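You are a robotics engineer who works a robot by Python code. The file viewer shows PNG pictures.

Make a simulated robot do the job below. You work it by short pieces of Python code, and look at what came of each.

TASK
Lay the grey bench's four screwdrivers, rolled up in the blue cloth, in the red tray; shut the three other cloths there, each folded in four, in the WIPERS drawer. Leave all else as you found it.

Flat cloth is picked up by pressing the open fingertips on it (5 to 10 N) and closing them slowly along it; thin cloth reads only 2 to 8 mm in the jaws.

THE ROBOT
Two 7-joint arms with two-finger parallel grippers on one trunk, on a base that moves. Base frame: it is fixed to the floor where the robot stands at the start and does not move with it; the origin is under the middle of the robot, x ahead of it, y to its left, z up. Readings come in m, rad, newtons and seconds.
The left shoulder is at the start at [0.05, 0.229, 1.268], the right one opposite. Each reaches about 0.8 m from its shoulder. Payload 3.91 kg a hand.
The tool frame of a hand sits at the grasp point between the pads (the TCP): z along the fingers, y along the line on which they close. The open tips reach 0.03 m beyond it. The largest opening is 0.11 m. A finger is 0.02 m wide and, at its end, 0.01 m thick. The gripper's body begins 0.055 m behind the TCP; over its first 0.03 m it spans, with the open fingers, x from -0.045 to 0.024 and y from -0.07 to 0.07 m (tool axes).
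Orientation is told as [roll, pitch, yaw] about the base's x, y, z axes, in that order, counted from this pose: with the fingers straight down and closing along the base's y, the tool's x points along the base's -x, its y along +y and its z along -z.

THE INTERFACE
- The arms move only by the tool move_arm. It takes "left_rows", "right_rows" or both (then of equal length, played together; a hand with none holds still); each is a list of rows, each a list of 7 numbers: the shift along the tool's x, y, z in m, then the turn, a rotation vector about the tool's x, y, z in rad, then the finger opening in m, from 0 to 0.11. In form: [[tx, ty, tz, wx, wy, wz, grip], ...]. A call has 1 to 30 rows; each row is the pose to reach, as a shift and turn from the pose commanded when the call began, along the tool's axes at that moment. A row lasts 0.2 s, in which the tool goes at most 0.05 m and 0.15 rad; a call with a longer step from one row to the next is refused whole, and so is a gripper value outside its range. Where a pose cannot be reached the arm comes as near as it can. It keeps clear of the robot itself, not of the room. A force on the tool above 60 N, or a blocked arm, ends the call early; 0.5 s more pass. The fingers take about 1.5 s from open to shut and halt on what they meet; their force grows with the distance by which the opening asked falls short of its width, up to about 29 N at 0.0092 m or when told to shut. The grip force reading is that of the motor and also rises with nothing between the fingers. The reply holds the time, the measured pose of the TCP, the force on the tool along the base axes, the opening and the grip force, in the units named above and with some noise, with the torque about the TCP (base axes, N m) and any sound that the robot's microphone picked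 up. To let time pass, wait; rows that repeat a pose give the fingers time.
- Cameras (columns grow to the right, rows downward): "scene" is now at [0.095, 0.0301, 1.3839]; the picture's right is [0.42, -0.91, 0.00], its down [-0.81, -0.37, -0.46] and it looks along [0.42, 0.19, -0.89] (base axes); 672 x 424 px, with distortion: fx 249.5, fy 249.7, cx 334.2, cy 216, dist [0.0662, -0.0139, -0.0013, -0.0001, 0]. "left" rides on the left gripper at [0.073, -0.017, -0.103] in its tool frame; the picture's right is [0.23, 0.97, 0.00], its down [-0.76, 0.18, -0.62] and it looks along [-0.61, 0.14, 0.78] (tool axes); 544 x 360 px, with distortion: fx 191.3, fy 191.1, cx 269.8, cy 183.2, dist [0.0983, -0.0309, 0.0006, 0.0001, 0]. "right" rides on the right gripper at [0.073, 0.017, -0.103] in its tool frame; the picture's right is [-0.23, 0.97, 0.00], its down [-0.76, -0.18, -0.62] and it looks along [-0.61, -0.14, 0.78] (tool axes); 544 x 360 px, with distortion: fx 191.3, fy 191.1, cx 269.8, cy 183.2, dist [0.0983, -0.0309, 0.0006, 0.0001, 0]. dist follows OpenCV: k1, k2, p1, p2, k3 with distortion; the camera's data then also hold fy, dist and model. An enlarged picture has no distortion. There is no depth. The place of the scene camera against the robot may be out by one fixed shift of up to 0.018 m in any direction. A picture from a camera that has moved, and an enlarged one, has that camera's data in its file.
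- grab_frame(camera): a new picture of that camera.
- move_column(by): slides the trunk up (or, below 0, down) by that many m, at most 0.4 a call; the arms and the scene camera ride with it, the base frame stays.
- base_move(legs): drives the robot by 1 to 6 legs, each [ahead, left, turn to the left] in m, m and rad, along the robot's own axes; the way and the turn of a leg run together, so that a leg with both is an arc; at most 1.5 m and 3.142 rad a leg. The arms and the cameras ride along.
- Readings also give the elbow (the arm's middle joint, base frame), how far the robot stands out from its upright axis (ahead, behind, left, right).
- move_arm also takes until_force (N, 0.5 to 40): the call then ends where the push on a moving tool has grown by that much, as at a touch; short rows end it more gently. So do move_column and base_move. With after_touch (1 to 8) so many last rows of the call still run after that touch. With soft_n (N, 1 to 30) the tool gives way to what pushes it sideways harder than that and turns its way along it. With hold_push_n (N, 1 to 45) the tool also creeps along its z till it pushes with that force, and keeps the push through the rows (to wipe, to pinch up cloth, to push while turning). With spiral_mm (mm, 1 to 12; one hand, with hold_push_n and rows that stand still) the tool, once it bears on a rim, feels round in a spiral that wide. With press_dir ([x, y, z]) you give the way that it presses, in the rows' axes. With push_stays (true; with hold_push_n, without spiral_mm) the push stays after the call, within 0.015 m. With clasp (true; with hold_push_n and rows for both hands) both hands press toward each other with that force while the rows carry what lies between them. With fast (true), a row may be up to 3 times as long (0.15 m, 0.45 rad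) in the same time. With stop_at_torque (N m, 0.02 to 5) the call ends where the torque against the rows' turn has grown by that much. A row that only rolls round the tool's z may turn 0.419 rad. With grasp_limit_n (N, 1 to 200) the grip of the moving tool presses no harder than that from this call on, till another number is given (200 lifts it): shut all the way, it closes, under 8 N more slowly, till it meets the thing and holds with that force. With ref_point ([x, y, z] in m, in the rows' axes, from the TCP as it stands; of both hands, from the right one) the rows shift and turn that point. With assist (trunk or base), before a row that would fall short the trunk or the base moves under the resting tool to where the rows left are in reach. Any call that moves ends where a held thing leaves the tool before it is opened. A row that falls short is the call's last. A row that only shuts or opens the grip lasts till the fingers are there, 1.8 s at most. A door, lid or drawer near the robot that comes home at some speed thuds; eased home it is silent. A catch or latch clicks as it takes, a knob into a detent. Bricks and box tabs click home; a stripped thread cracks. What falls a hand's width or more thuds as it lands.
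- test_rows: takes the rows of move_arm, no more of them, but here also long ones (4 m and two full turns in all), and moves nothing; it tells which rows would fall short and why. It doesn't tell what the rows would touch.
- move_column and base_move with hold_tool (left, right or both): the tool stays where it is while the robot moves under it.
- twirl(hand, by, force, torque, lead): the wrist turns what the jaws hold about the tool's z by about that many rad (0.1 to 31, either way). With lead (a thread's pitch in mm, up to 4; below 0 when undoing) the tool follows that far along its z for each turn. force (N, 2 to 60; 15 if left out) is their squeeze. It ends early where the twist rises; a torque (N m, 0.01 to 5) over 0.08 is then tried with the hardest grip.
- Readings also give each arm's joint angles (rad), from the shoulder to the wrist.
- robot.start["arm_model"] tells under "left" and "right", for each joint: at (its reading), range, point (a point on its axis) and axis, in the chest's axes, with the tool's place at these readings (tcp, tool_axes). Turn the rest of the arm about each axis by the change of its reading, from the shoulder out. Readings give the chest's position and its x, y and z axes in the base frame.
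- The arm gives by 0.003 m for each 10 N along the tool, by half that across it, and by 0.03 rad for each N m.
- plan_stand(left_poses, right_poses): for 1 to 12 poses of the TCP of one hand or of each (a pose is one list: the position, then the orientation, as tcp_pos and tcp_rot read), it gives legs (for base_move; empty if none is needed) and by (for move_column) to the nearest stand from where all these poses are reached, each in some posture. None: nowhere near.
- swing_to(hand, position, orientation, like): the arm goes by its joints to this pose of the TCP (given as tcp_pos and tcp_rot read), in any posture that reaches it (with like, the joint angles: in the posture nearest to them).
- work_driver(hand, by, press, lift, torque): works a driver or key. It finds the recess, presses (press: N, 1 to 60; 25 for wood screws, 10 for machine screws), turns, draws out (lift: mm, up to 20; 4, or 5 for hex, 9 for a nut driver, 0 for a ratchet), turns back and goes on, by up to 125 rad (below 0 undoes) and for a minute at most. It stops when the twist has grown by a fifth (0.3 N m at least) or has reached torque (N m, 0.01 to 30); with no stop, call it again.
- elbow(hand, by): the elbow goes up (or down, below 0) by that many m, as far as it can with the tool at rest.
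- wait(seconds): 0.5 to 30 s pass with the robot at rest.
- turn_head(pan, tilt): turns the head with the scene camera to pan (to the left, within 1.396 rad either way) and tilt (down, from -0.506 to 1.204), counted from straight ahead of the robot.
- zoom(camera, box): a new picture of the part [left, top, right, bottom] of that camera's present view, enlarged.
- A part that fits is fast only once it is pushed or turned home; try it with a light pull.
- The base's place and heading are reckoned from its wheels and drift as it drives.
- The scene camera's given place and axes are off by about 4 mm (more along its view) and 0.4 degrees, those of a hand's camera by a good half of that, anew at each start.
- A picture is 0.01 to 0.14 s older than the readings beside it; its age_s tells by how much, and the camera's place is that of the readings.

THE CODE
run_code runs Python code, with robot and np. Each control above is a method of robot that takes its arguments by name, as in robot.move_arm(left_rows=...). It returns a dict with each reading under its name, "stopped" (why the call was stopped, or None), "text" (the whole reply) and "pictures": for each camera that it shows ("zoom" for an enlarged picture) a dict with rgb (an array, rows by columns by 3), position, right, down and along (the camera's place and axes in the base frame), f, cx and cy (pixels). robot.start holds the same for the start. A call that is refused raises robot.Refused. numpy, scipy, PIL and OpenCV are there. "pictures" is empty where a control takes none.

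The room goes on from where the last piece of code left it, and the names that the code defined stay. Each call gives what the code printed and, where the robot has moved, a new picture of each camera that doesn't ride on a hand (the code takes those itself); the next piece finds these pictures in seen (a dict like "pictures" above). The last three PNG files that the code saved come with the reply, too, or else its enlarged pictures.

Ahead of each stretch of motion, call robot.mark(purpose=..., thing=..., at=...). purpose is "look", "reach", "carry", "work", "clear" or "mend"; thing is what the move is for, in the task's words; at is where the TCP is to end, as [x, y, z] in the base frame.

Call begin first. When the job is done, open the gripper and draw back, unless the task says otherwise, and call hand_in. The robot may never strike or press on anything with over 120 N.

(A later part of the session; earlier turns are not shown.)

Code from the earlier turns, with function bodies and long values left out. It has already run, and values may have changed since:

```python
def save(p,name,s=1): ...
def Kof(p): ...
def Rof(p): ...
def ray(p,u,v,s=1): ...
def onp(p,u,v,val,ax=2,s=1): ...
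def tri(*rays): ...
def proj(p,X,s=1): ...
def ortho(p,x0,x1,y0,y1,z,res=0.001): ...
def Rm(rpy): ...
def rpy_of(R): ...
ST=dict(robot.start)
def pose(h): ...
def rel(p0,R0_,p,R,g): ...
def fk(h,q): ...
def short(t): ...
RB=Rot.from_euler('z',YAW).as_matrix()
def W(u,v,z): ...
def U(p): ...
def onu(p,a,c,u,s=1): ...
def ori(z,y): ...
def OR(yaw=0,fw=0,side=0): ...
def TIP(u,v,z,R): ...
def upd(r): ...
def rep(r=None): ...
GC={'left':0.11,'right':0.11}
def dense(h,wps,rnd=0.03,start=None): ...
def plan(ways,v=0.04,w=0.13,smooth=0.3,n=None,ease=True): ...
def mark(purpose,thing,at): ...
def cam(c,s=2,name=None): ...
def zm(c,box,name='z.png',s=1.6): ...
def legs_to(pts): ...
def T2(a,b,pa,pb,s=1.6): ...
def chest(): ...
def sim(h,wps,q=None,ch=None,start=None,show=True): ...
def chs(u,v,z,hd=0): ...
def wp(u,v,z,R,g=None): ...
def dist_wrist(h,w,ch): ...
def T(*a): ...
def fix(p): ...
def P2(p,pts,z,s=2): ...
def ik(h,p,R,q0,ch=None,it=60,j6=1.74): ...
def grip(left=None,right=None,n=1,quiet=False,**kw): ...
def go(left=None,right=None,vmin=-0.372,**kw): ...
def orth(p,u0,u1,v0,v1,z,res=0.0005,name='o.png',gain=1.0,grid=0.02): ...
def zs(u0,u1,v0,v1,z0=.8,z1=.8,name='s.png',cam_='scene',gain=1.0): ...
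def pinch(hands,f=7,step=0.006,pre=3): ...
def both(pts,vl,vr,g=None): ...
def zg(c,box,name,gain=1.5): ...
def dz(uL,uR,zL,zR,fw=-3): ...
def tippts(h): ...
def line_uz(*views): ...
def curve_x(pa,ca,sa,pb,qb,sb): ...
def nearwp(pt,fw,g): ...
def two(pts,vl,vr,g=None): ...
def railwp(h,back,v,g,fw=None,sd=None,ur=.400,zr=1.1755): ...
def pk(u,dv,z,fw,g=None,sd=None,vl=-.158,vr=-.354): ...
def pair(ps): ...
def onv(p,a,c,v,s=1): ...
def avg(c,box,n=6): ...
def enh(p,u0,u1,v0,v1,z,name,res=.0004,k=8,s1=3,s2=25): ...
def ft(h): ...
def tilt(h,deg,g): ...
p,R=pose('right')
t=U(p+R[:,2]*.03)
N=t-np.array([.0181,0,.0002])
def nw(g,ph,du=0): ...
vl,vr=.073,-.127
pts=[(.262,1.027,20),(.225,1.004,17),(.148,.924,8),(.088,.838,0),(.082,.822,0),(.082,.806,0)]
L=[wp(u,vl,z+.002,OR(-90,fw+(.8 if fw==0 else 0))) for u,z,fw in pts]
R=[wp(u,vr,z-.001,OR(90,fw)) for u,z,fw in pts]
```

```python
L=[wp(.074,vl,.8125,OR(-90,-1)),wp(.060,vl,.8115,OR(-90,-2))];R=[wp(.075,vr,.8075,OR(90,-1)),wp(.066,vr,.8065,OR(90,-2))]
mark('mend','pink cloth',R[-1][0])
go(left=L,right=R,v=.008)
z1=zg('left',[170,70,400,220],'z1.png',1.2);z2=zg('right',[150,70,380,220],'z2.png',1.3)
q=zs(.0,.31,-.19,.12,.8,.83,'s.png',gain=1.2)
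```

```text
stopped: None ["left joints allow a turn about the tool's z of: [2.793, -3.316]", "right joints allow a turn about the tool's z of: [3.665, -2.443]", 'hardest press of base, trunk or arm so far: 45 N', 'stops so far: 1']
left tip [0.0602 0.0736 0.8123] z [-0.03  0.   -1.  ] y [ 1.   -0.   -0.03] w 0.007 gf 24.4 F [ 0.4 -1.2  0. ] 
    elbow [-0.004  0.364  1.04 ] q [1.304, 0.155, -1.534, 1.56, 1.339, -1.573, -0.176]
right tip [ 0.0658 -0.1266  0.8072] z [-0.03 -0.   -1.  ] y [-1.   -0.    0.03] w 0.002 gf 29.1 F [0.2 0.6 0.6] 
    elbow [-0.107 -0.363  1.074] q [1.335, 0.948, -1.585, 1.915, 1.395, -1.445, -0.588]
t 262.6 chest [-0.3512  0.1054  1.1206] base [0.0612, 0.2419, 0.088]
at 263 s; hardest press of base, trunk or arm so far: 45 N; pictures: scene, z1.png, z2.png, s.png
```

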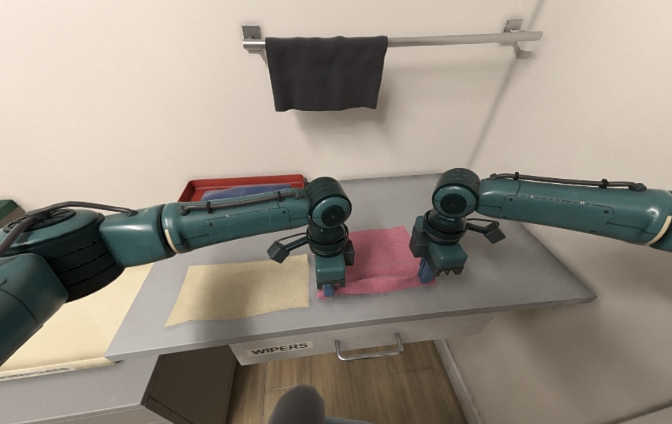

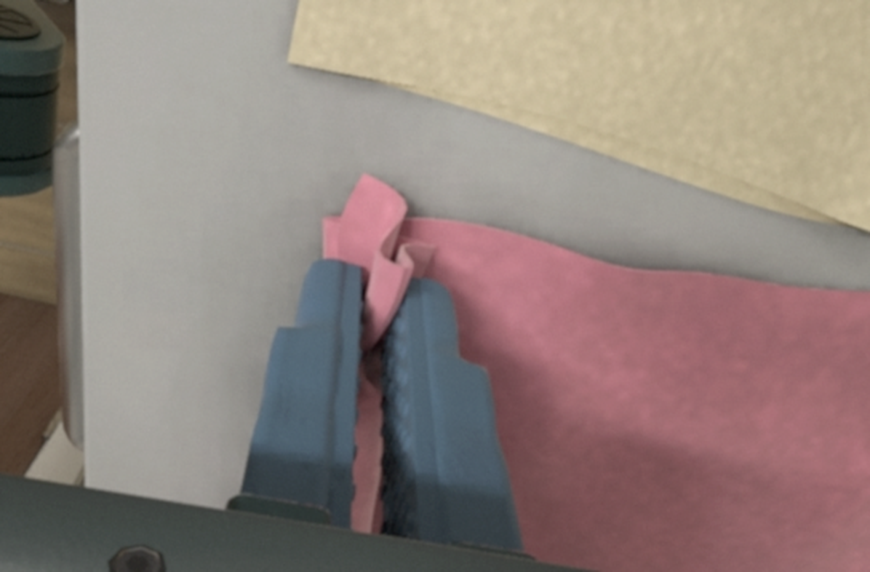

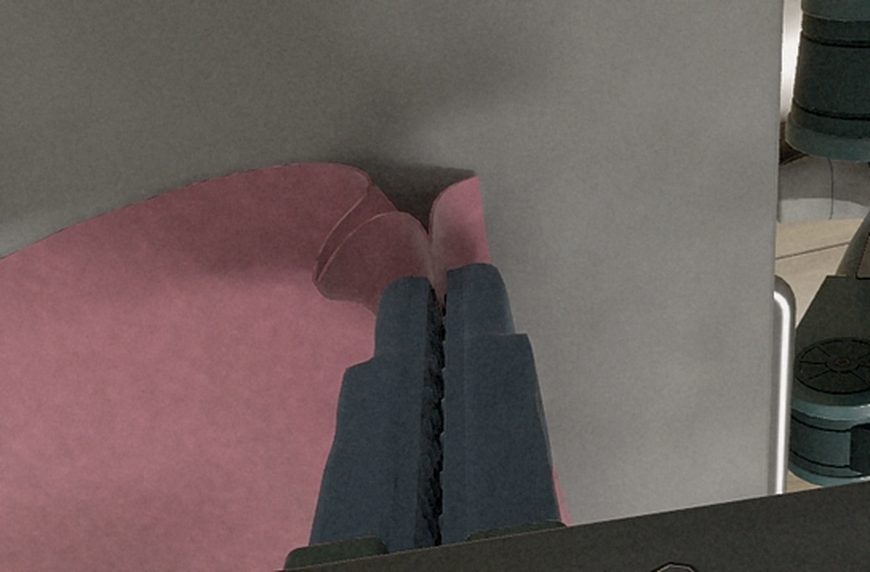

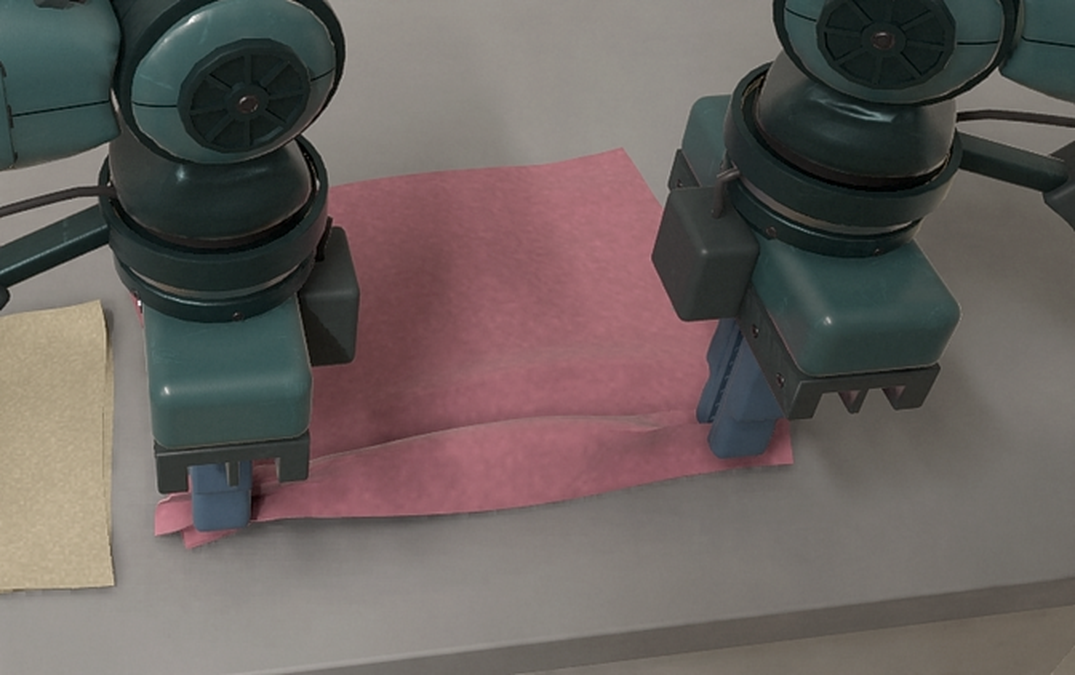

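```python
mark('mend','pink cloth',W(.125,-.125,.885))
grip(.03,.025,quiet=True)
L=[wp(.058,vl,.84,OR(-90,-1),.035),wp(.085,.07,.858,OR(-90,.5),.045),wp(.122,.068,.856,OR(-90,.8),.05)]
R=[wp(.064,vr,.837,OR(90,-1),.035),wp(.088,-.124,.855,OR(90,0),.045),wp(.122,-.122,.853,OR(90,-.3),.05)]
go(left=L,right=R,v=.025)
cam('left');cam('right')
q=zs(.0,.31,-.19,.12,.8,.83,'s.png',gain=1.2)
```

```text
stopped: None ["left joints allow a turn about the tool's z of: [2.618, -3.491]", "right joints allow a turn about the tool's z of: [3.665, -2.269]", 'hardest press of base, trunk or arm so far: 45 N', 'stops so far: 1']
left tip [0.1221 0.0678 0.8556] z [ 0.01 -0.   -1.  ] y [ 1.   -0.    0.01] w 0.0502 gf 0.1 F [-0.1 -1.1 -0.1] 
    elbow [0.004 0.346 1.07 ] q [1.4, 0.093, -1.484, 1.349, 1.381, -1.597, -0.332]
right tip [ 0.1225 -0.1223  0.8524] z [-0.01 -0.   -1.  ] y [-1.   -0.    0.01] w 0.0508 gf 0.1 F [ 0.1  0.3 -0.1] 
    elbow [-0.081 -0.342  1.088] q [1.414, 0.85, -1.513, 1.728, 1.466, -1.531, -0.689]
t 265.0 chest [-0.3511  0.1054  1.121 ] base [0.0612, 0.2419, 0.088]
at 265 s; hardest press of base, trunk or arm so far: 45 N; pictures: scene, left.png, right.png, s.png
```

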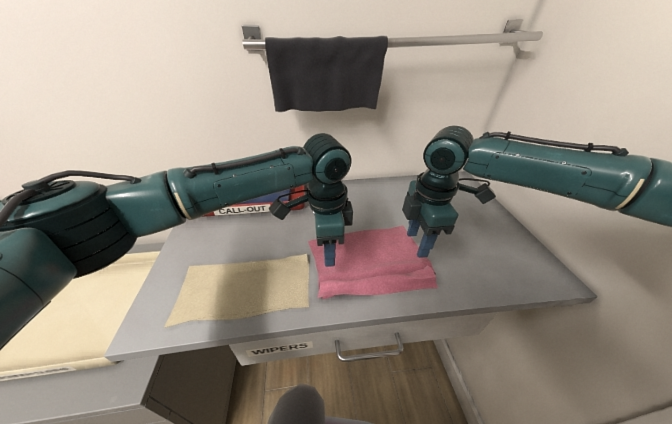

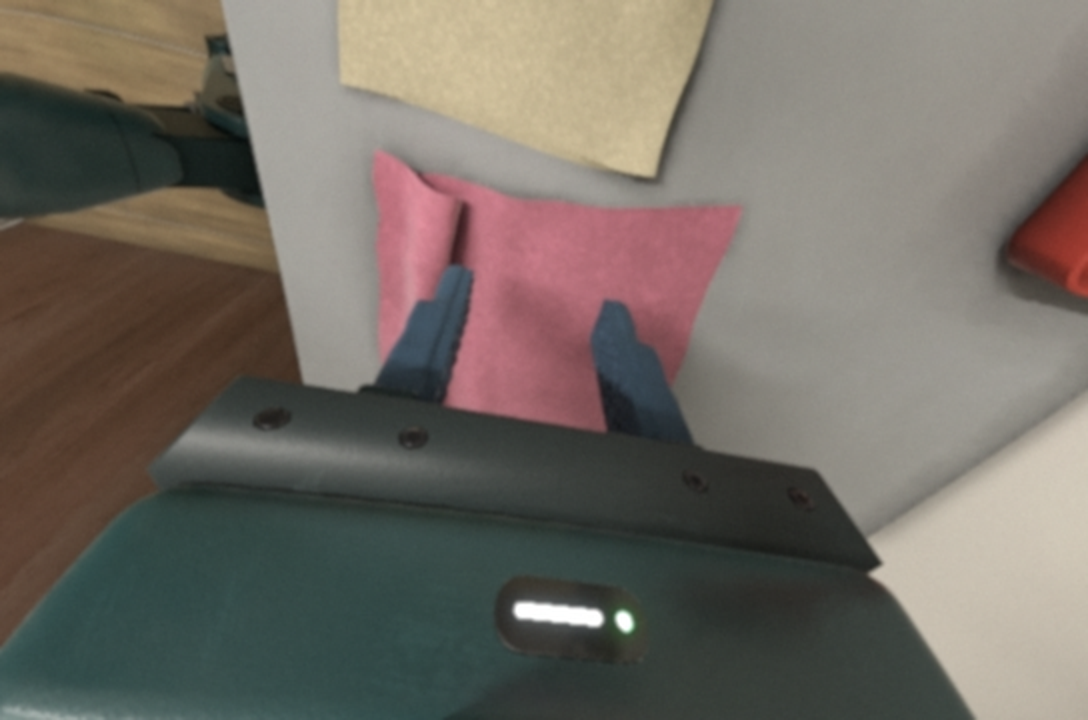

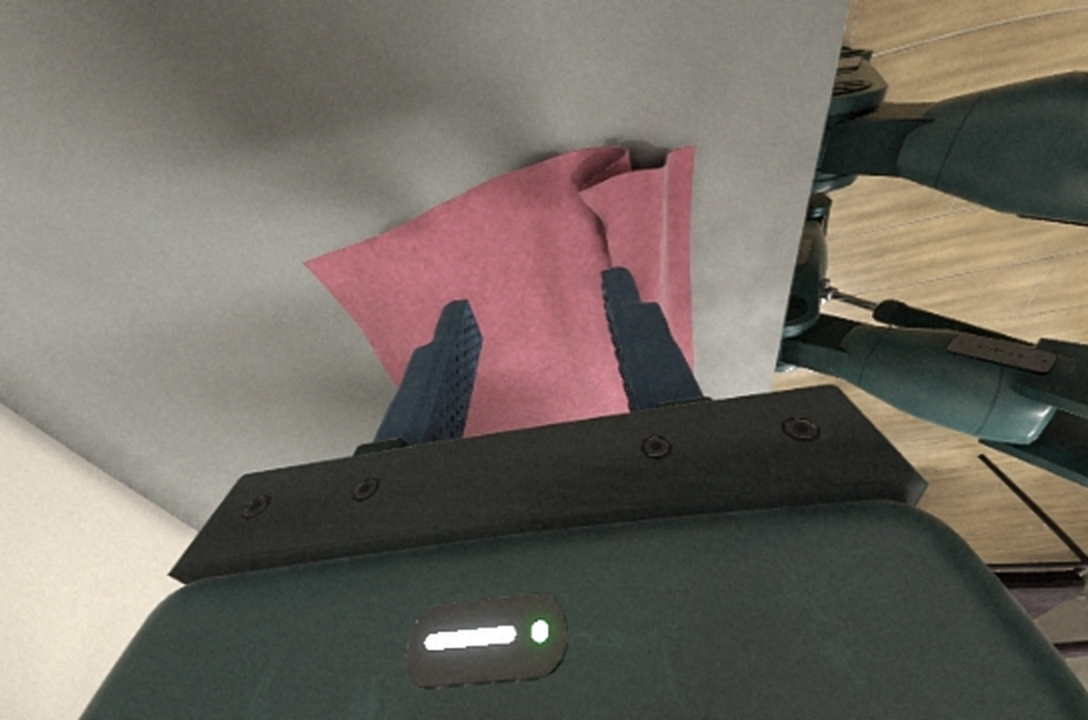

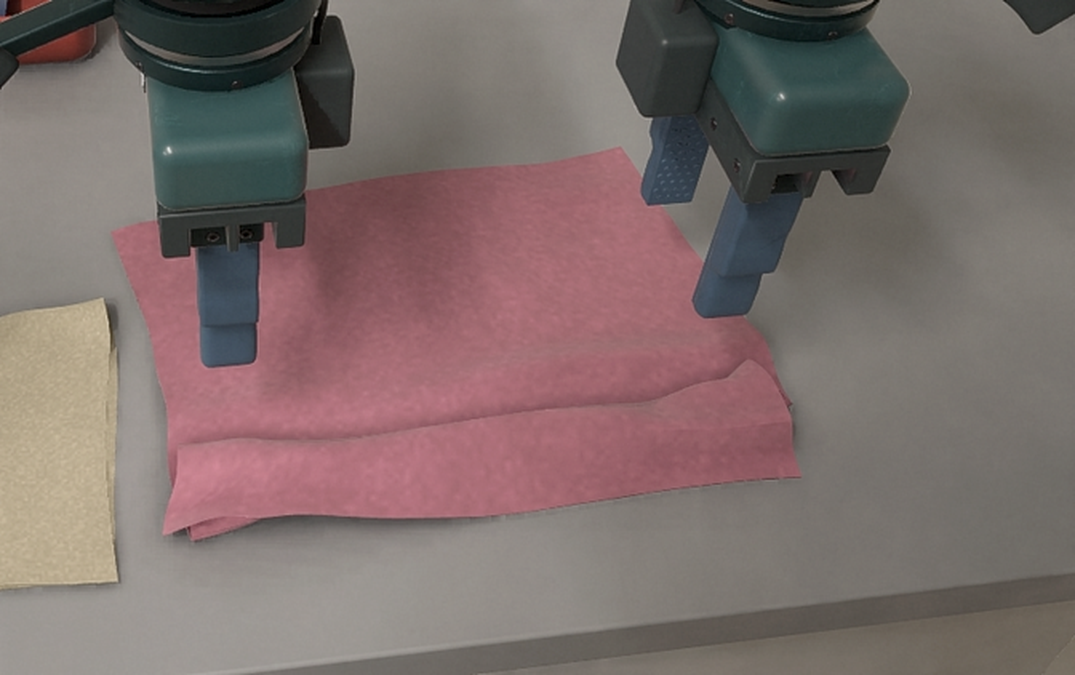

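```python
pl=robot.grab_frame(camera='left')['pictures']['left'];pr=robot.grab_frame(camera='right')['pictures']['right']
print('L',P2(pl,[(743,207),(680,208),(600,208),(520,199),(465,183),(425,174),(378,150),(705,290),(675,380)],.803))
print('R',P2(pr,[(303,263),(385,230),(470,189),(530,166),(590,148),(628,148),(694,146),(355,320),(398,385)],.80))
print('S',P2(q,[(112,230),(622,148),(400,176),(163,535),(800,477),(450,420)],.802,1.6))
orth(pr,.02,.27,-.19,-.0,.80,res=.0003,name='o1.png',gain=1.0)
orth(pl,.02,.27,-.03,.13,.803,res=.0003,name='o2.png',gain=1.0)
orth(q,.02,.29,-.19,.13,.802,res=.0003,name='o3.png',gain=1.0)
```

```text
L [[0.2084 0.1079 0.803 ]
 [0.1808 0.1019 0.803 ]
 [0.1449 0.0942 0.803 ]
 [0.1082 0.0899 0.803 ]
 [0.0834 0.0907 0.803 ]
 [0.0664 0.0901 0.803 ]
 [0.0475 0.0945 0.803 ]
 [0.2126 0.0665 0.803 ]
 [0.2254 0.0047 0.803 ]]
R [[ 0.2387 -0.1412  0.8   ]
 [ 0.1924 -0.148   0.8   ]
 [ 0.1473 -0.1565  0.8   ]
 [ 0.119  -0.1593  0.8   ]
 [ 0.093  -0.16    0.8   ]
 [ 0.0776 -0.1562  0.8   ]
 [ 0.0511 -0.1503  0.8   ]
 [ 0.2316 -0.1062  0.8   ]
 [ 0.2306 -0.0568  0.8   ]]
S [[ 0.2082  0.1117  0.802 ]
 [ 0.2346 -0.1404  0.802 ]
 [ 0.2278 -0.0277  0.802 ]
 [ 0.0498  0.0983  0.802 ]
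 [ 0.0464 -0.15    0.802 ]
 [ 0.0879 -0.0204  0.802 ]]
at 265 s; hardest press of base, trunk or arm so far: 45 N; pictures: o1.png, o2.png, o3.png
```

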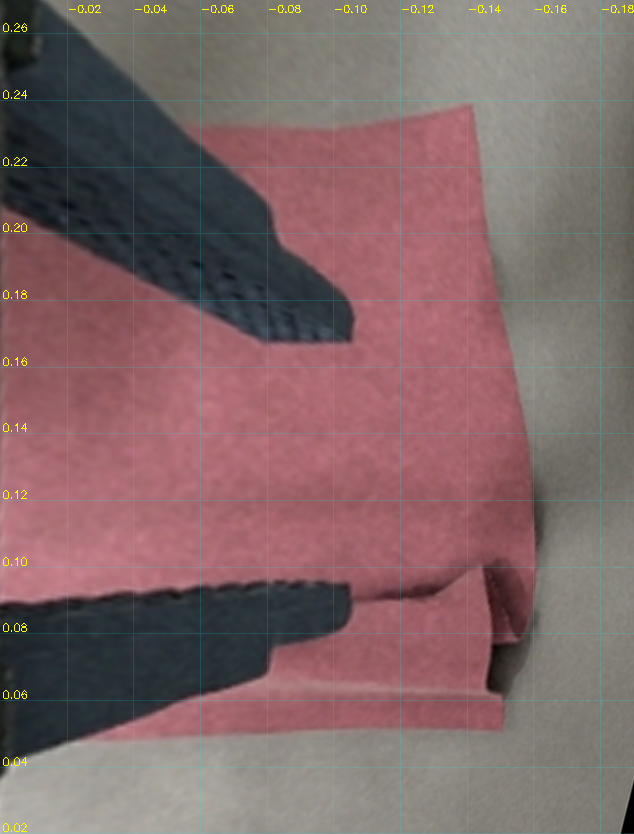

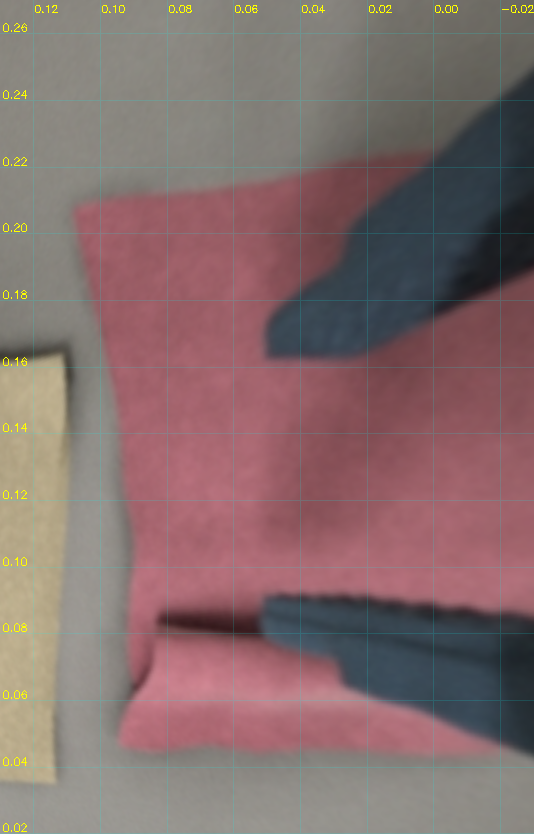

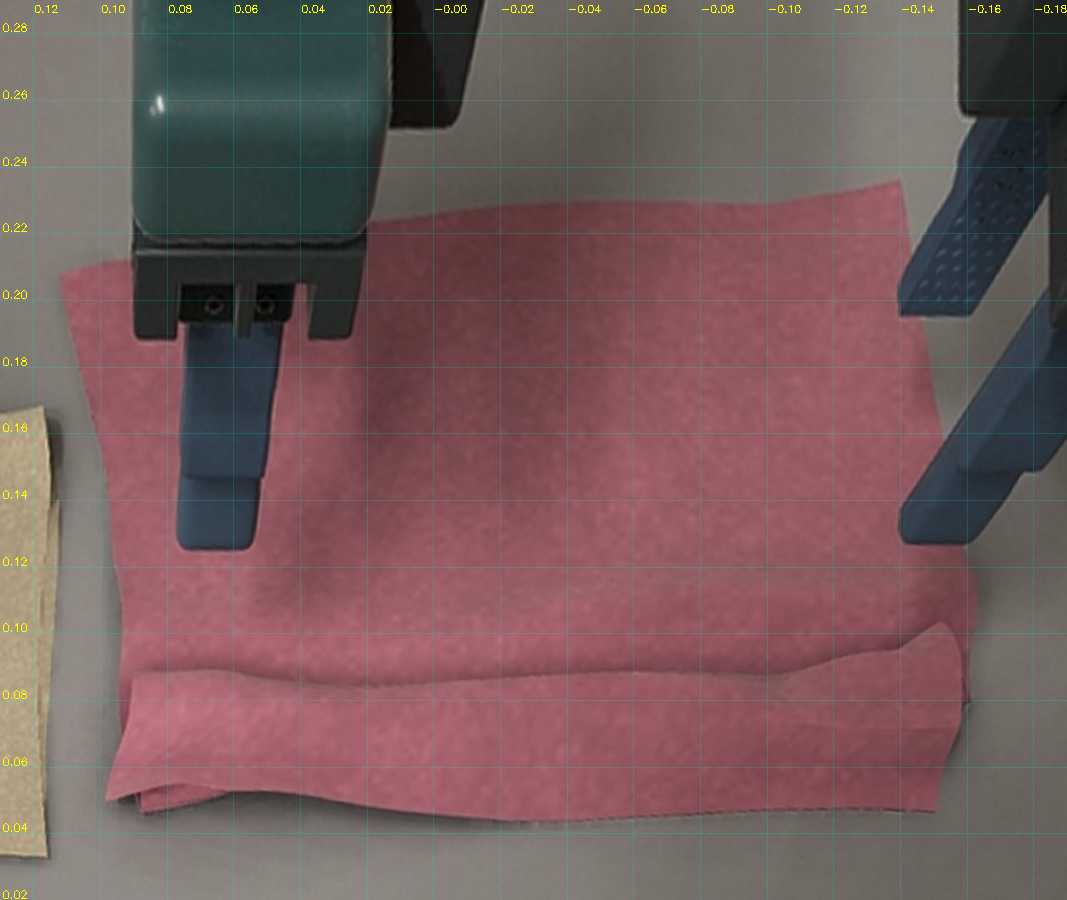

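```python
L=[wp(.105,.068,.822,OR(-90,.5),.012),wp(.105,.068,.8052,OR(-90,.5),.012)]
R=[wp(.118,-.122,.820,OR(90,-.3),.012),wp(.118,-.122,.8022,OR(90,-.3),.012)]
mark('mend','pink cloth',W(.028,-.13,.83))
go(left=L,right=R,v=[.012,.01],quiet=True)
z=[[0,0,0,0,0,0,.012]]*2
upd(robot.move_arm(left_rows=z,right_rows=z,hold_push_n=4,push_stays=True));rep()
r=upd(robot.base_move(legs=[[-.07,-.008,0]]));rep(r)
z1=zg('left',[120,50,420,230],'z1.png',1.2);z2=zg('right',[130,50,430,230],'z2.png',1.3)
q=zs(-.06,.25,-.19,.14,.7,.83,'s.png',gain=1.2)
```

```text
left tip [0.1052 0.0679 0.8032] z [ 0.01 -0.   -1.  ] y [ 1.   -0.    0.01] w 0.0115 gf 0.0 F [-0.1 -0.3  2.6] 
    elbow [-0.003  0.349  1.041] q [1.307, 0.106, -1.538, 1.388, 1.302, -1.522, -0.297]
right tip [ 0.1176 -0.1216  0.799 ] z [-0.  0. -1.] y [-1.  0.  0.] w 0.0121 gf 0.0 F [-0.1  0.2  0. ] 
    elbow [-0.083 -0.34   1.069] q [1.337, 0.84, -1.578, 1.71, 1.391, -1.415, -0.674]
t 267.3 chest [-0.3515  0.1054  1.1211] base [0.0612, 0.2419, 0.088]
stopped: None ['hardest press of base, trunk or arm so far: 45 N', 'stops so far: 1']
left tip [0.0346 0.0594 0.8033] z [ 0.01 -0.   -1.  ] y [ 1.   -0.    0.01] w 0.0117 gf 0.2 F [-1.1 -0.9  3.4] 
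    elbow [-0.073  0.341  1.041] q [1.307, 0.106, -1.538, 1.388, 1.304, -1.522, -0.297]
right tip [ 0.0476 -0.1302  0.7993] z [-0.  0. -1.] y [-1.  0.  0.] w 0.0121 gf 0.1 F [ 0.1  0.2 -0.1] 
    elbow [-0.153 -0.348  1.069] q [1.337, 0.841, -1.578, 1.712, 1.391, -1.415, -0.674]
t 268.5 chest [-0.4216  0.0964  1.121 ] base [-0.006, 0.225, 0.093]
at 270 s; hardest press of base, trunk or arm so far: 45 N; pictures: scene, z1.png, z2.png, s.png
```

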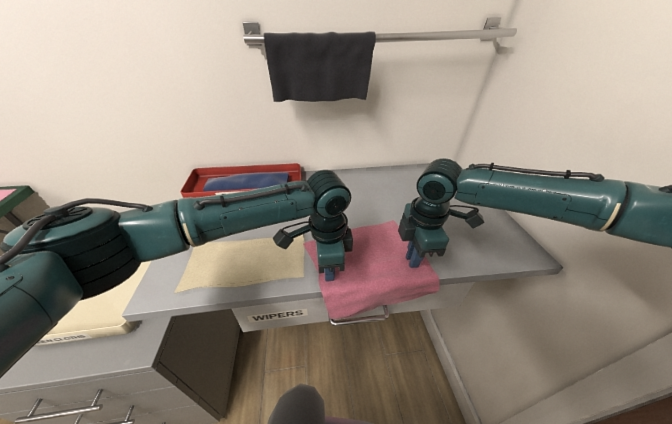

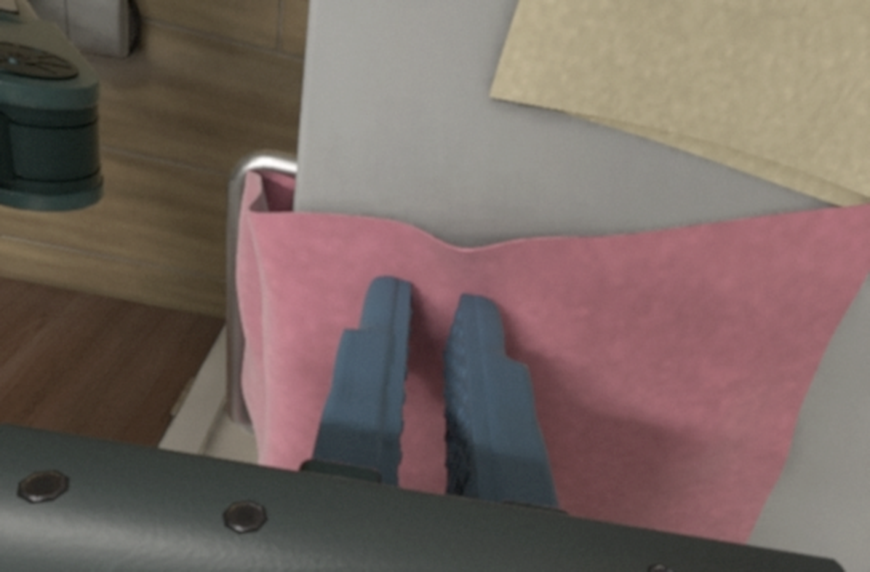

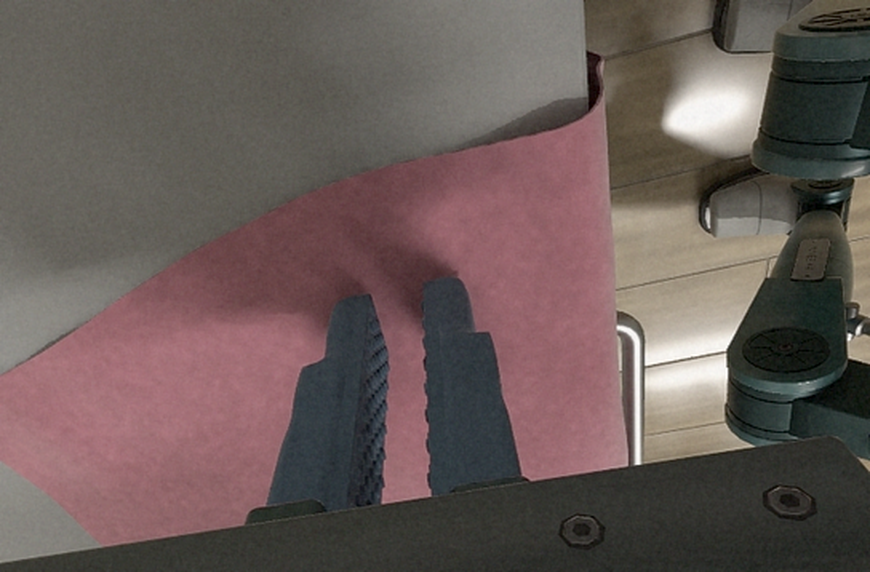

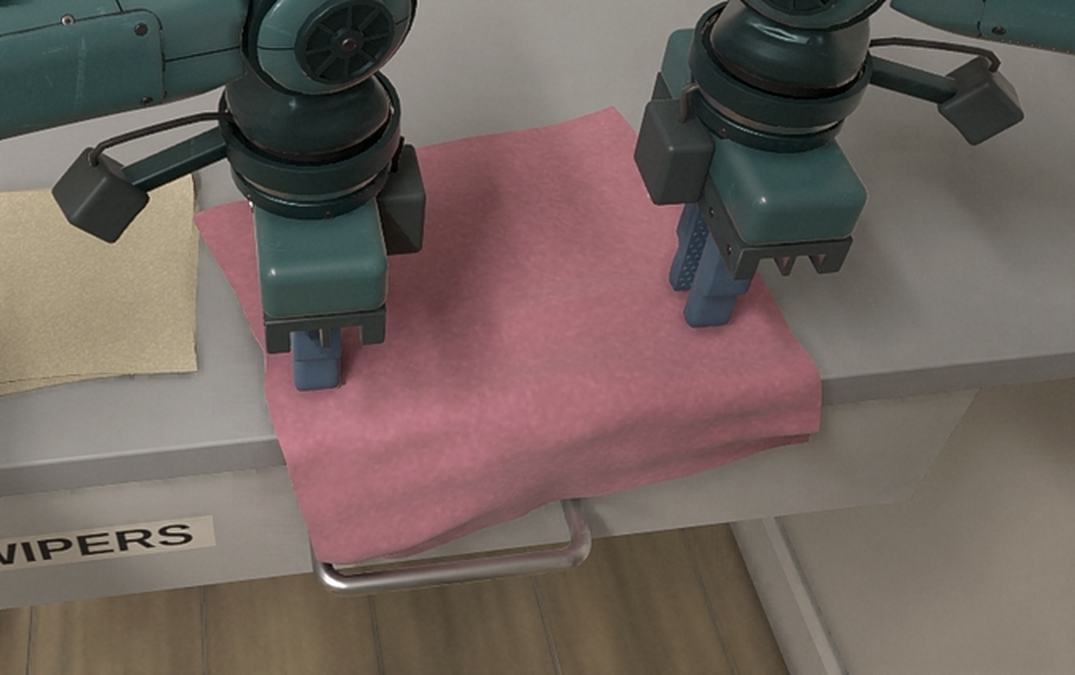

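```python
def slide(tg,f=4,v=.014,pre=3,g=None):
    "tg {hand:(du,dv)}: pressed slide in the bench plane"
    n=int(np.ceil(max(np.hypot(*d) for d in tg.values())/v));rows={}
    for h,d in tg.items():
        p,R=pose(h);D=R.T@(RB@np.array([d[0],d[1],0]));gg=GC[h] if g is None else g
        s=np.arange(1,n+1)/n;s=s-.1*np.sin(2*np.pi*s)/(2*np.pi)
        rows[h+'_rows']=[[0,0,0,0,0,0,gg]]*pre+[[*(D*k),0,0,0,gg] for k in s]
    t=robot.test_rows(**rows)['text']
    if 'fall short' in t: raise RuntimeError(t)
    r=upd(robot.move_arm(**rows,hold_push_n=f));rep(r);return r
mark('mend','pink cloth',W(.125,-.133,.83))
slide({'left':(.101,.001),'right':(.076,-.002)},f=4,pre=4)
cam('left');cam('right')
q=zs(-.04,.28,-.19,.14,.78,.83,'s.png',gain=1.2)
```

```text
stopped: None ["left joints allow a turn about the tool's z of: [2.269, -3.665]", "right joints allow a turn about the tool's z of: [3.84, -2.094]", 'hardest press of base, trunk or arm so far: 45 N', 'stops so far: 1']
left tip [0.1345 0.0604 0.8033] z [ 0.01 -0.   -1.  ] y [ 1.   -0.    0.01] w 0.0115 gf 0.4 F [-1.1 -0.7  4.6] 
    elbow [-0.075  0.276  1.053] q [1.342, -0.106, -1.482, 0.768, 1.328, -1.48, -0.705]
right tip [ 0.1233 -0.132   0.7987] z [-0.  0. -1.] y [-1.  0.  0.] w 0.0121 gf 0.1 F [-0.9  0.5  2.8] 
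    elbow [-0.117 -0.304  1.064] q [1.347, 0.658, -1.539, 1.326, 1.428, -1.429, -0.883]
t 272.5 chest [-0.4223  0.0966  1.1211] base [-0.0064, 0.2249, 0.093]
at 272 s; hardest press of base, trunk or arm so far: 45 N; pictures: scene, left.png, right.png, s.png
```

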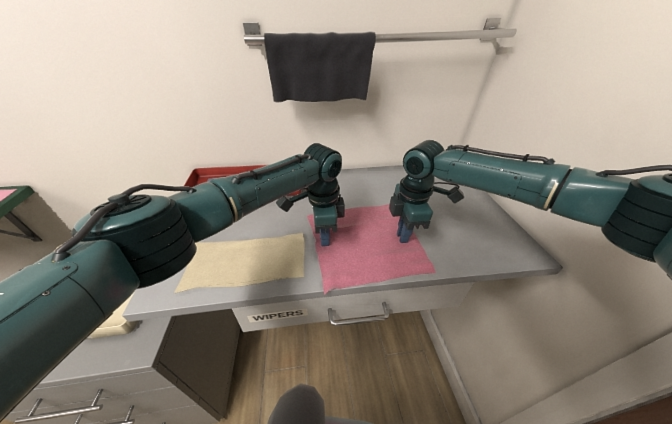

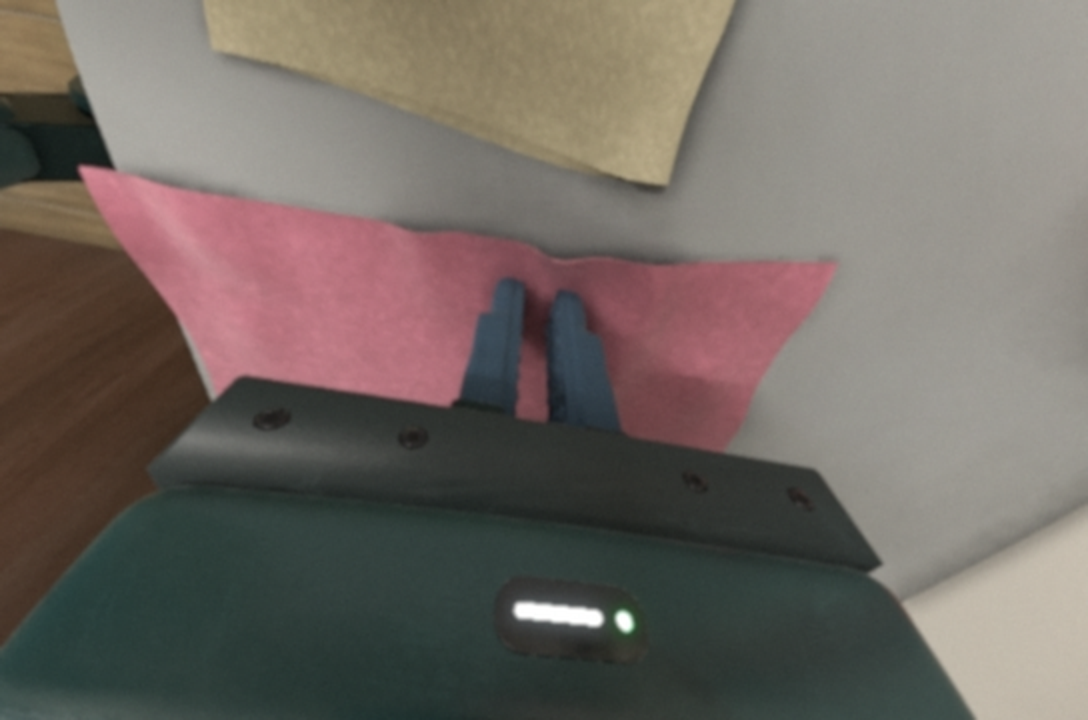

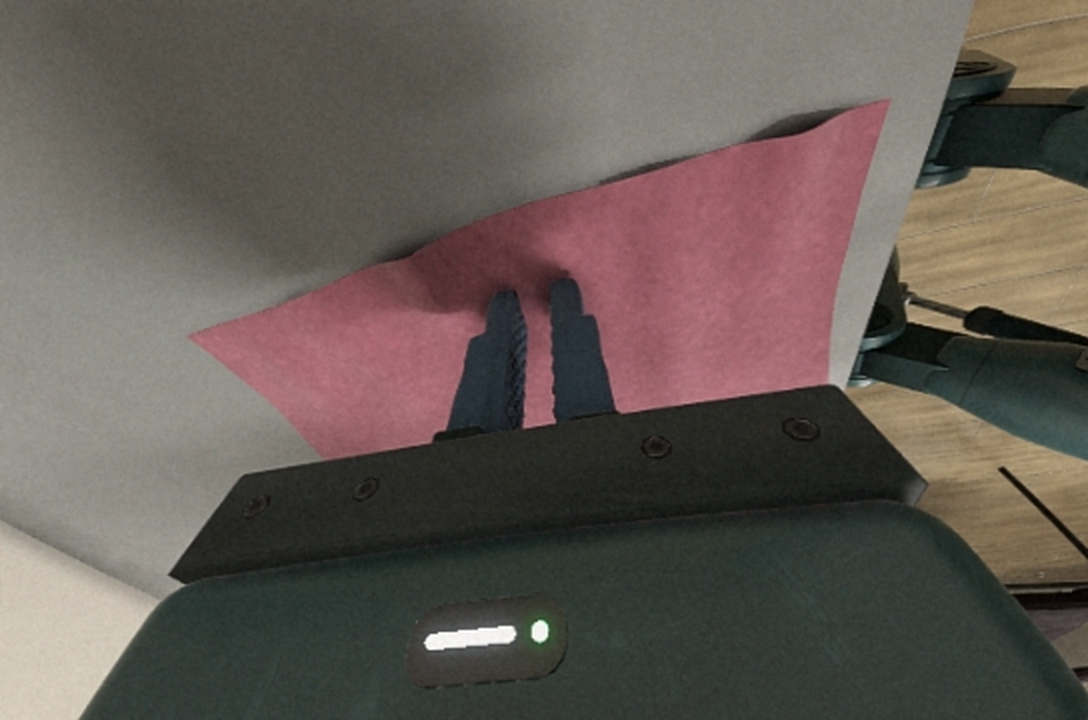

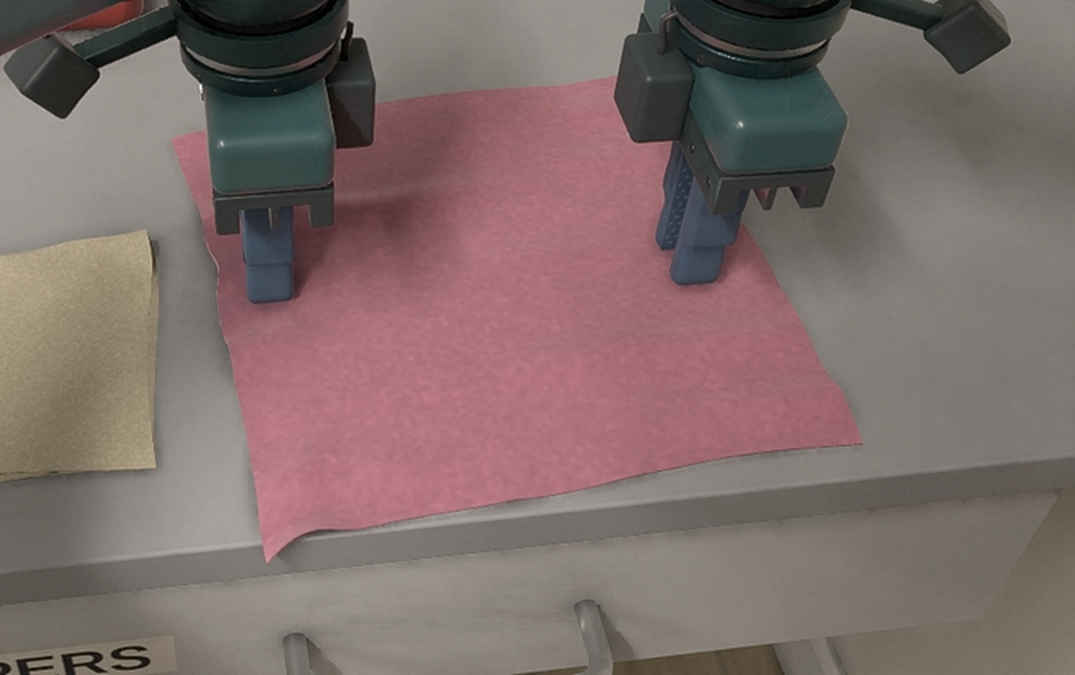

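```python
pl=robot.grab_frame(camera='left')['pictures']['left'];pr=robot.grab_frame(camera='right')['pictures']['right']
print('L',P2(pl,[(837,262),(780,350),(728,447),(79,165),(135,262),(180,320),(215,395),(470,237),(520,243)],.803))
print('R',P2(pr,[(188,337),(260,395),(320,455),(890,99),(862,190),(835,300),(828,380),(530,203),(480,222)],.80))
```

```text
L [[ 0.2332  0.0999  0.803 ]
 [ 0.2377  0.0616  0.803 ]
 [ 0.2495  0.      0.803 ]
 [-0.0081  0.075   0.803 ]
 [-0.0043  0.0449  0.803 ]
 [ 0.0023  0.0227  0.803 ]
 [ 0.0042 -0.0169  0.803 ]
 [ 0.105   0.0813  0.803 ]
 [ 0.1222  0.0833  0.803 ]]
R [[ 0.2623 -0.149   0.8   ]
 [ 0.2569 -0.1157  0.8   ]
 [ 0.2558 -0.0718  0.8   ]
 [ 0.0177 -0.1704  0.8   ]
 [ 0.0184 -0.147   0.8   ]
 [ 0.0171 -0.1075  0.8   ]
 [ 0.0112 -0.0657  0.8   ]
 [ 0.1189 -0.1691  0.8   ]
 [ 0.1366 -0.1671  0.8   ]]
at 272 s; hardest press of base, trunk or arm so far: 45 N; pictures: none, as the robot has not moved
```

```python
Rl=OR(-84,.4);Rr=OR(96,-.5)
L=[wp(.134,.060,.814,OR(-89,.4),.014),wp(.122,.058,.819,Rl,.04),wp(.116,.056,.814,Rl,.045),wp(.116,.056,.8045,Rl,.045)]
R=[wp(.124,-.132,.810,OR(91,-.4),.014),wp(.135,-.137,.815,Rr,.04),wp(.1405,-.140,.810,Rr,.045),wp(.1405,-.140,.8005,Rr,.045)]
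mark('reach','pink cloth',R[-1][0])
go(left=L,right=R,v=.007,quiet=True)
z=[[0,0,0,0,0,0,.045]]*3
upd(robot.move_arm(left_rows=z,right_rows=z,hold_push_n=7));rep()
def bal(h):
    F,t=ft(h);t0={'left':-.02,'right':0.}[h];return (t[1]-t0+.03*F[0])/max(F[2],1)
for h in('left','right'): print(h,*[x.round(3) for x in ft(h)],'load toward near tip %.4f'%bal(h))
```

```text
left tip [0.1173 0.0558 0.8031] z [ 0.01 -0.   -1.  ] y [0.99 0.1  0.01] w 0.0436 gf 0.0 F [ 0.8 -0.4  7.6] 
    elbow [-0.074  0.288  1.048] q [1.325, -0.066, -1.475, 0.892, 1.304, -1.499, -0.518]
right tip [ 0.1409 -0.1398  0.7985] z [-0.01 -0.   -1.  ] y [-0.99 -0.1   0.01] w 0.0437 gf 0.7 F [-0.5 -0.9  7.3] 
    elbow [-0.111 -0.293  1.064] q [1.347, 0.618, -1.527, 1.216, 1.433, -1.435, -1.063]
t 275.2 chest [-0.4226  0.0966  1.1212] base [-0.0064, 0.2249, 0.093]
left [ 0.774 -0.361  7.6  ] [0.161 0.138 0.   ] load toward near tip 0.0238
right [-0.469 -0.866  7.3  ] [-0.093  0.088  0.02 ] load toward near tip 0.0101
at 275 s; hardest press of base, trunk or arm so far: 45 N; pictures: scene
```

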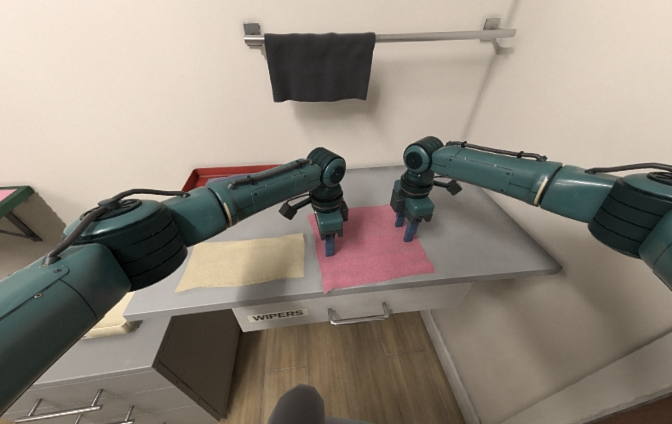

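```python
rl=tilt('left',-.55,.045);rr=tilt('right',-.12,.045)
gs=(.045,.045,.039,.033,.027)
upd(robot.move_arm(left_rows=[rl[:6]+[g] for g in gs],right_rows=[rr[:6]+[g] for g in gs],hold_push_n=7.5));GC.update(left=.027,right=.027);rep()
for h in('left','right'): print(h,*[x.round(3) for x in ft(h)],'load toward near tip %.4f'%bal(h))
z1=zg('left',[170,70,400,220],'z1.png',1.2);z2=zg('right',[150,70,380,220],'z2.png',1.3)
q=zs(-.04,.28,-.19,.14,.78,.83,'s.png',gain=1.2)
```

```text
left tip [0.1173 0.0555 0.8031] z [ 0. -0. -1.] y [0.99 0.1  0.  ] w 0.027 gf 0.3 F [-0.  -1.5  7.1] 
    elbow [-0.074  0.288  1.048] q [1.323, -0.066, -1.471, 0.888, 1.307, -1.497, -0.524]
right tip [ 0.1407 -0.1398  0.7985] z [-0. -0. -1.] y [-0.99 -0.1   0.  ] w 0.0272 gf 0.6 F [-0.4 -0.3  8. ] 
    elbow [-0.111 -0.293  1.063] q [1.347, 0.618, -1.525, 1.218, 1.431, -1.435, -1.063]
t 277.2 chest [-0.4228  0.0965  1.1211] base [-0.0064, 0.2249, 0.093]
left [-0.017 -1.503  7.1  ] [ 0.194 -0.085  0.   ] load toward near tip -0.0093
right [-0.422 -0.268  8.   ] [-0.103  0.088  0.   ] load toward near tip 0.0095
at 277 s; hardest press of base, trunk or arm so far: 45 N; pictures: scene, z1.png, z2.png, s.png
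```

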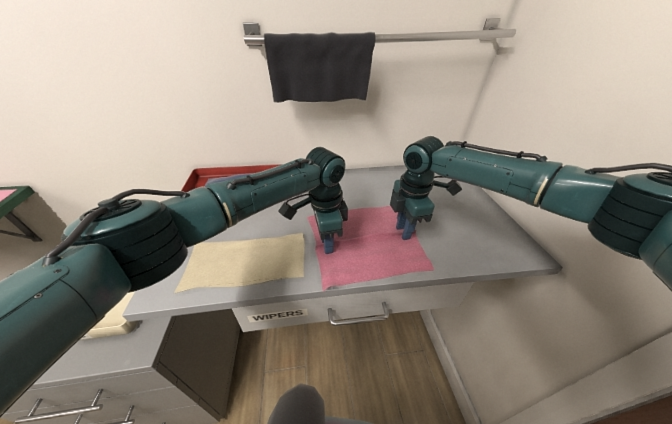

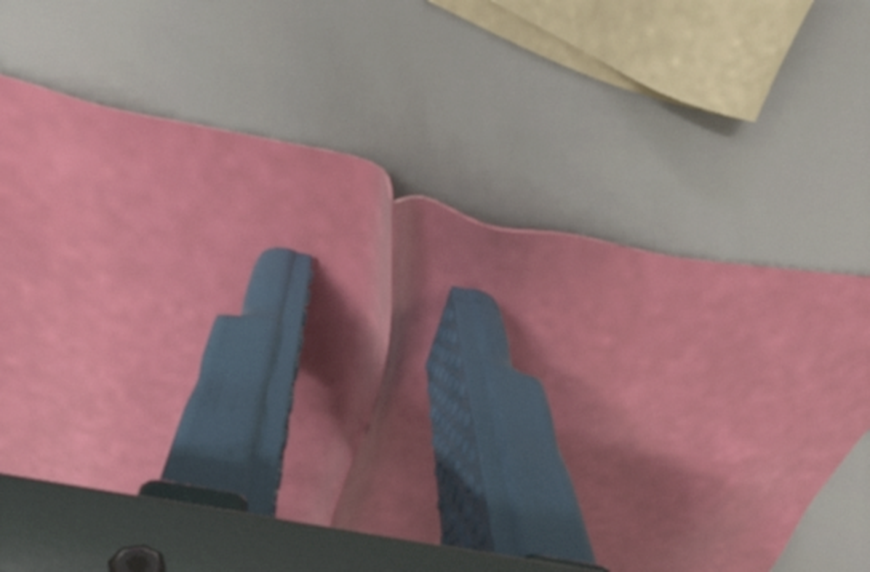

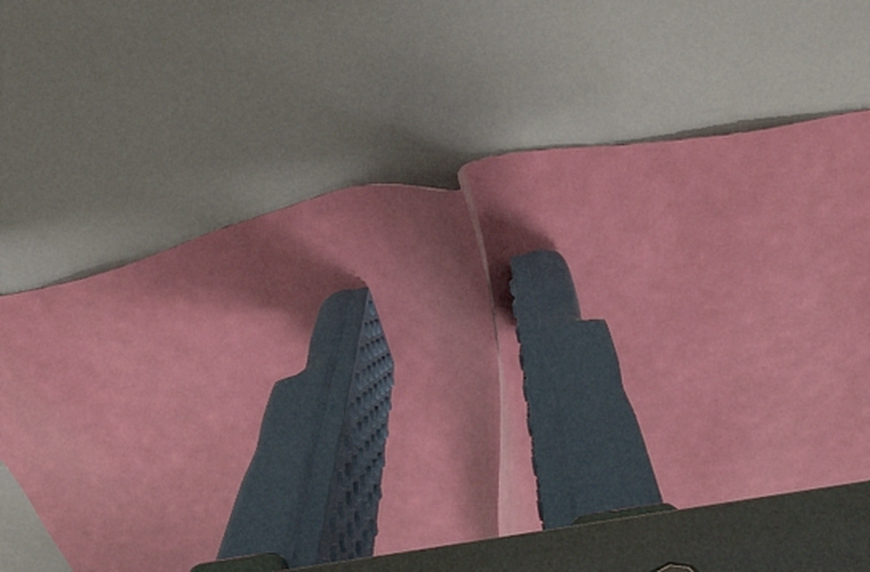

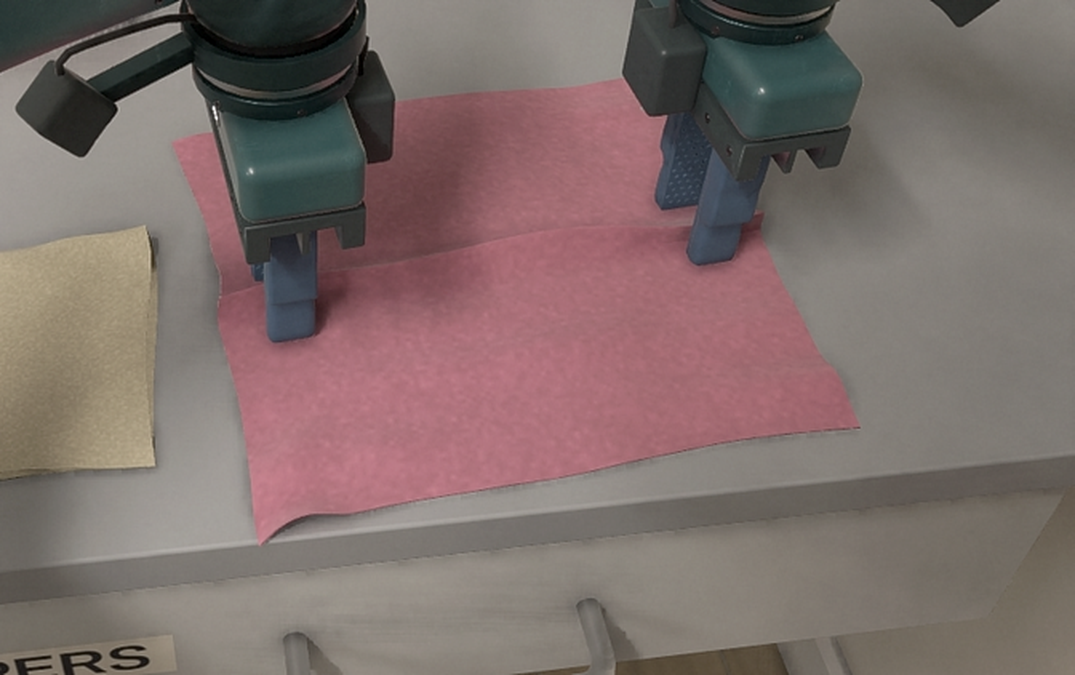

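```python
gs=(.021,.015,.009,.003,0,0)
upd(robot.move_arm(left_rows=[[0]*6+[g] for g in gs],right_rows=[[0]*6+[g] for g in gs],hold_push_n=7.5,grasp_limit_n=200));GC.update(left=0,right=0);rep()
assert ST['left_grip_width']>.001 and ST['right_grip_width']>.001
vl,vr=.058,-.140
L=[wp(.122,.056,.835,OR(-85,2)),wp(.15,.057,.89,OR(-88,6)),wp(.18,vl,.935,OR(-90,10))]
R=[wp(.141,-.140,.832,OR(95,2)),wp(.158,vr,.887,OR(92,6)),wp(.18,vr,.932,OR(90,10))]
mark('work','pink cloth',R[-1][0])
go(left=L,right=R,v=.022)
cam('left');cam('right')
q=zs(.1,.25,-.19,.12,.8,.96,'s.png',gain=1.2)
```

```text
left tip [0.1172 0.0556 0.8031] z [ 0.01 -0.   -1.  ] y [0.99 0.11 0.  ] w 0.002 gf 18.6 F [-0.1 -0.5  7.8] 
    elbow [-0.074  0.288  1.047] q [1.321, -0.068, -1.468, 0.89, 1.3, -1.501, -0.52]
right tip [ 0.1407 -0.1398  0.7986] z [-0.01 -0.   -1.  ] y [-0.99 -0.1   0.01] w 0.002 gf 14.0 F [-0.6  0.6  6. ] 
    elbow [-0.111 -0.293  1.063] q [1.344, 0.618, -1.52, 1.216, 1.428, -1.438, -1.065]
t 284.1 chest [-0.4226  0.0967  1.1211] base [-0.0064, 0.2249, 0.093]
stopped: None ["left joints allow a turn about the tool's z of: [2.269, -3.84]", "right joints allow a turn about the tool's z of: [4.014, -1.92]", 'hardest press of base, trunk or arm so far: 45 N', 'stops so far: 1']
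left tip [0.1803 0.0583 0.9308] z [ 0.17 -0.   -0.99] y [ 0.99 -0.    0.17] w 0.002 gf 19.4 F [-0.2 -1.5 -0.4] 
    elbow [-0.067  0.271  1.117] q [1.545, -0.12, -1.381, 0.752, 1.285, -1.569, -0.726]
right tip [ 0.1799 -0.1398  0.9284] z [ 0.17  0.   -0.99] y [-0.99 -0.   -0.17] w 0.002 gf 14.1 F [-0.4  0.3 -0.2] 
    elbow [-0.11  -0.301  1.117] q [1.545, 0.649, -1.447, 1.278, 1.424, -1.529, -0.946]
t 286.1 chest [-0.4218  0.0967  1.1214] base [-0.0064, 0.2249, 0.093]
at 287 s; hardest press of base, trunk or arm so far: 45 N; pictures: scene, left.png, right.png, s.png
```

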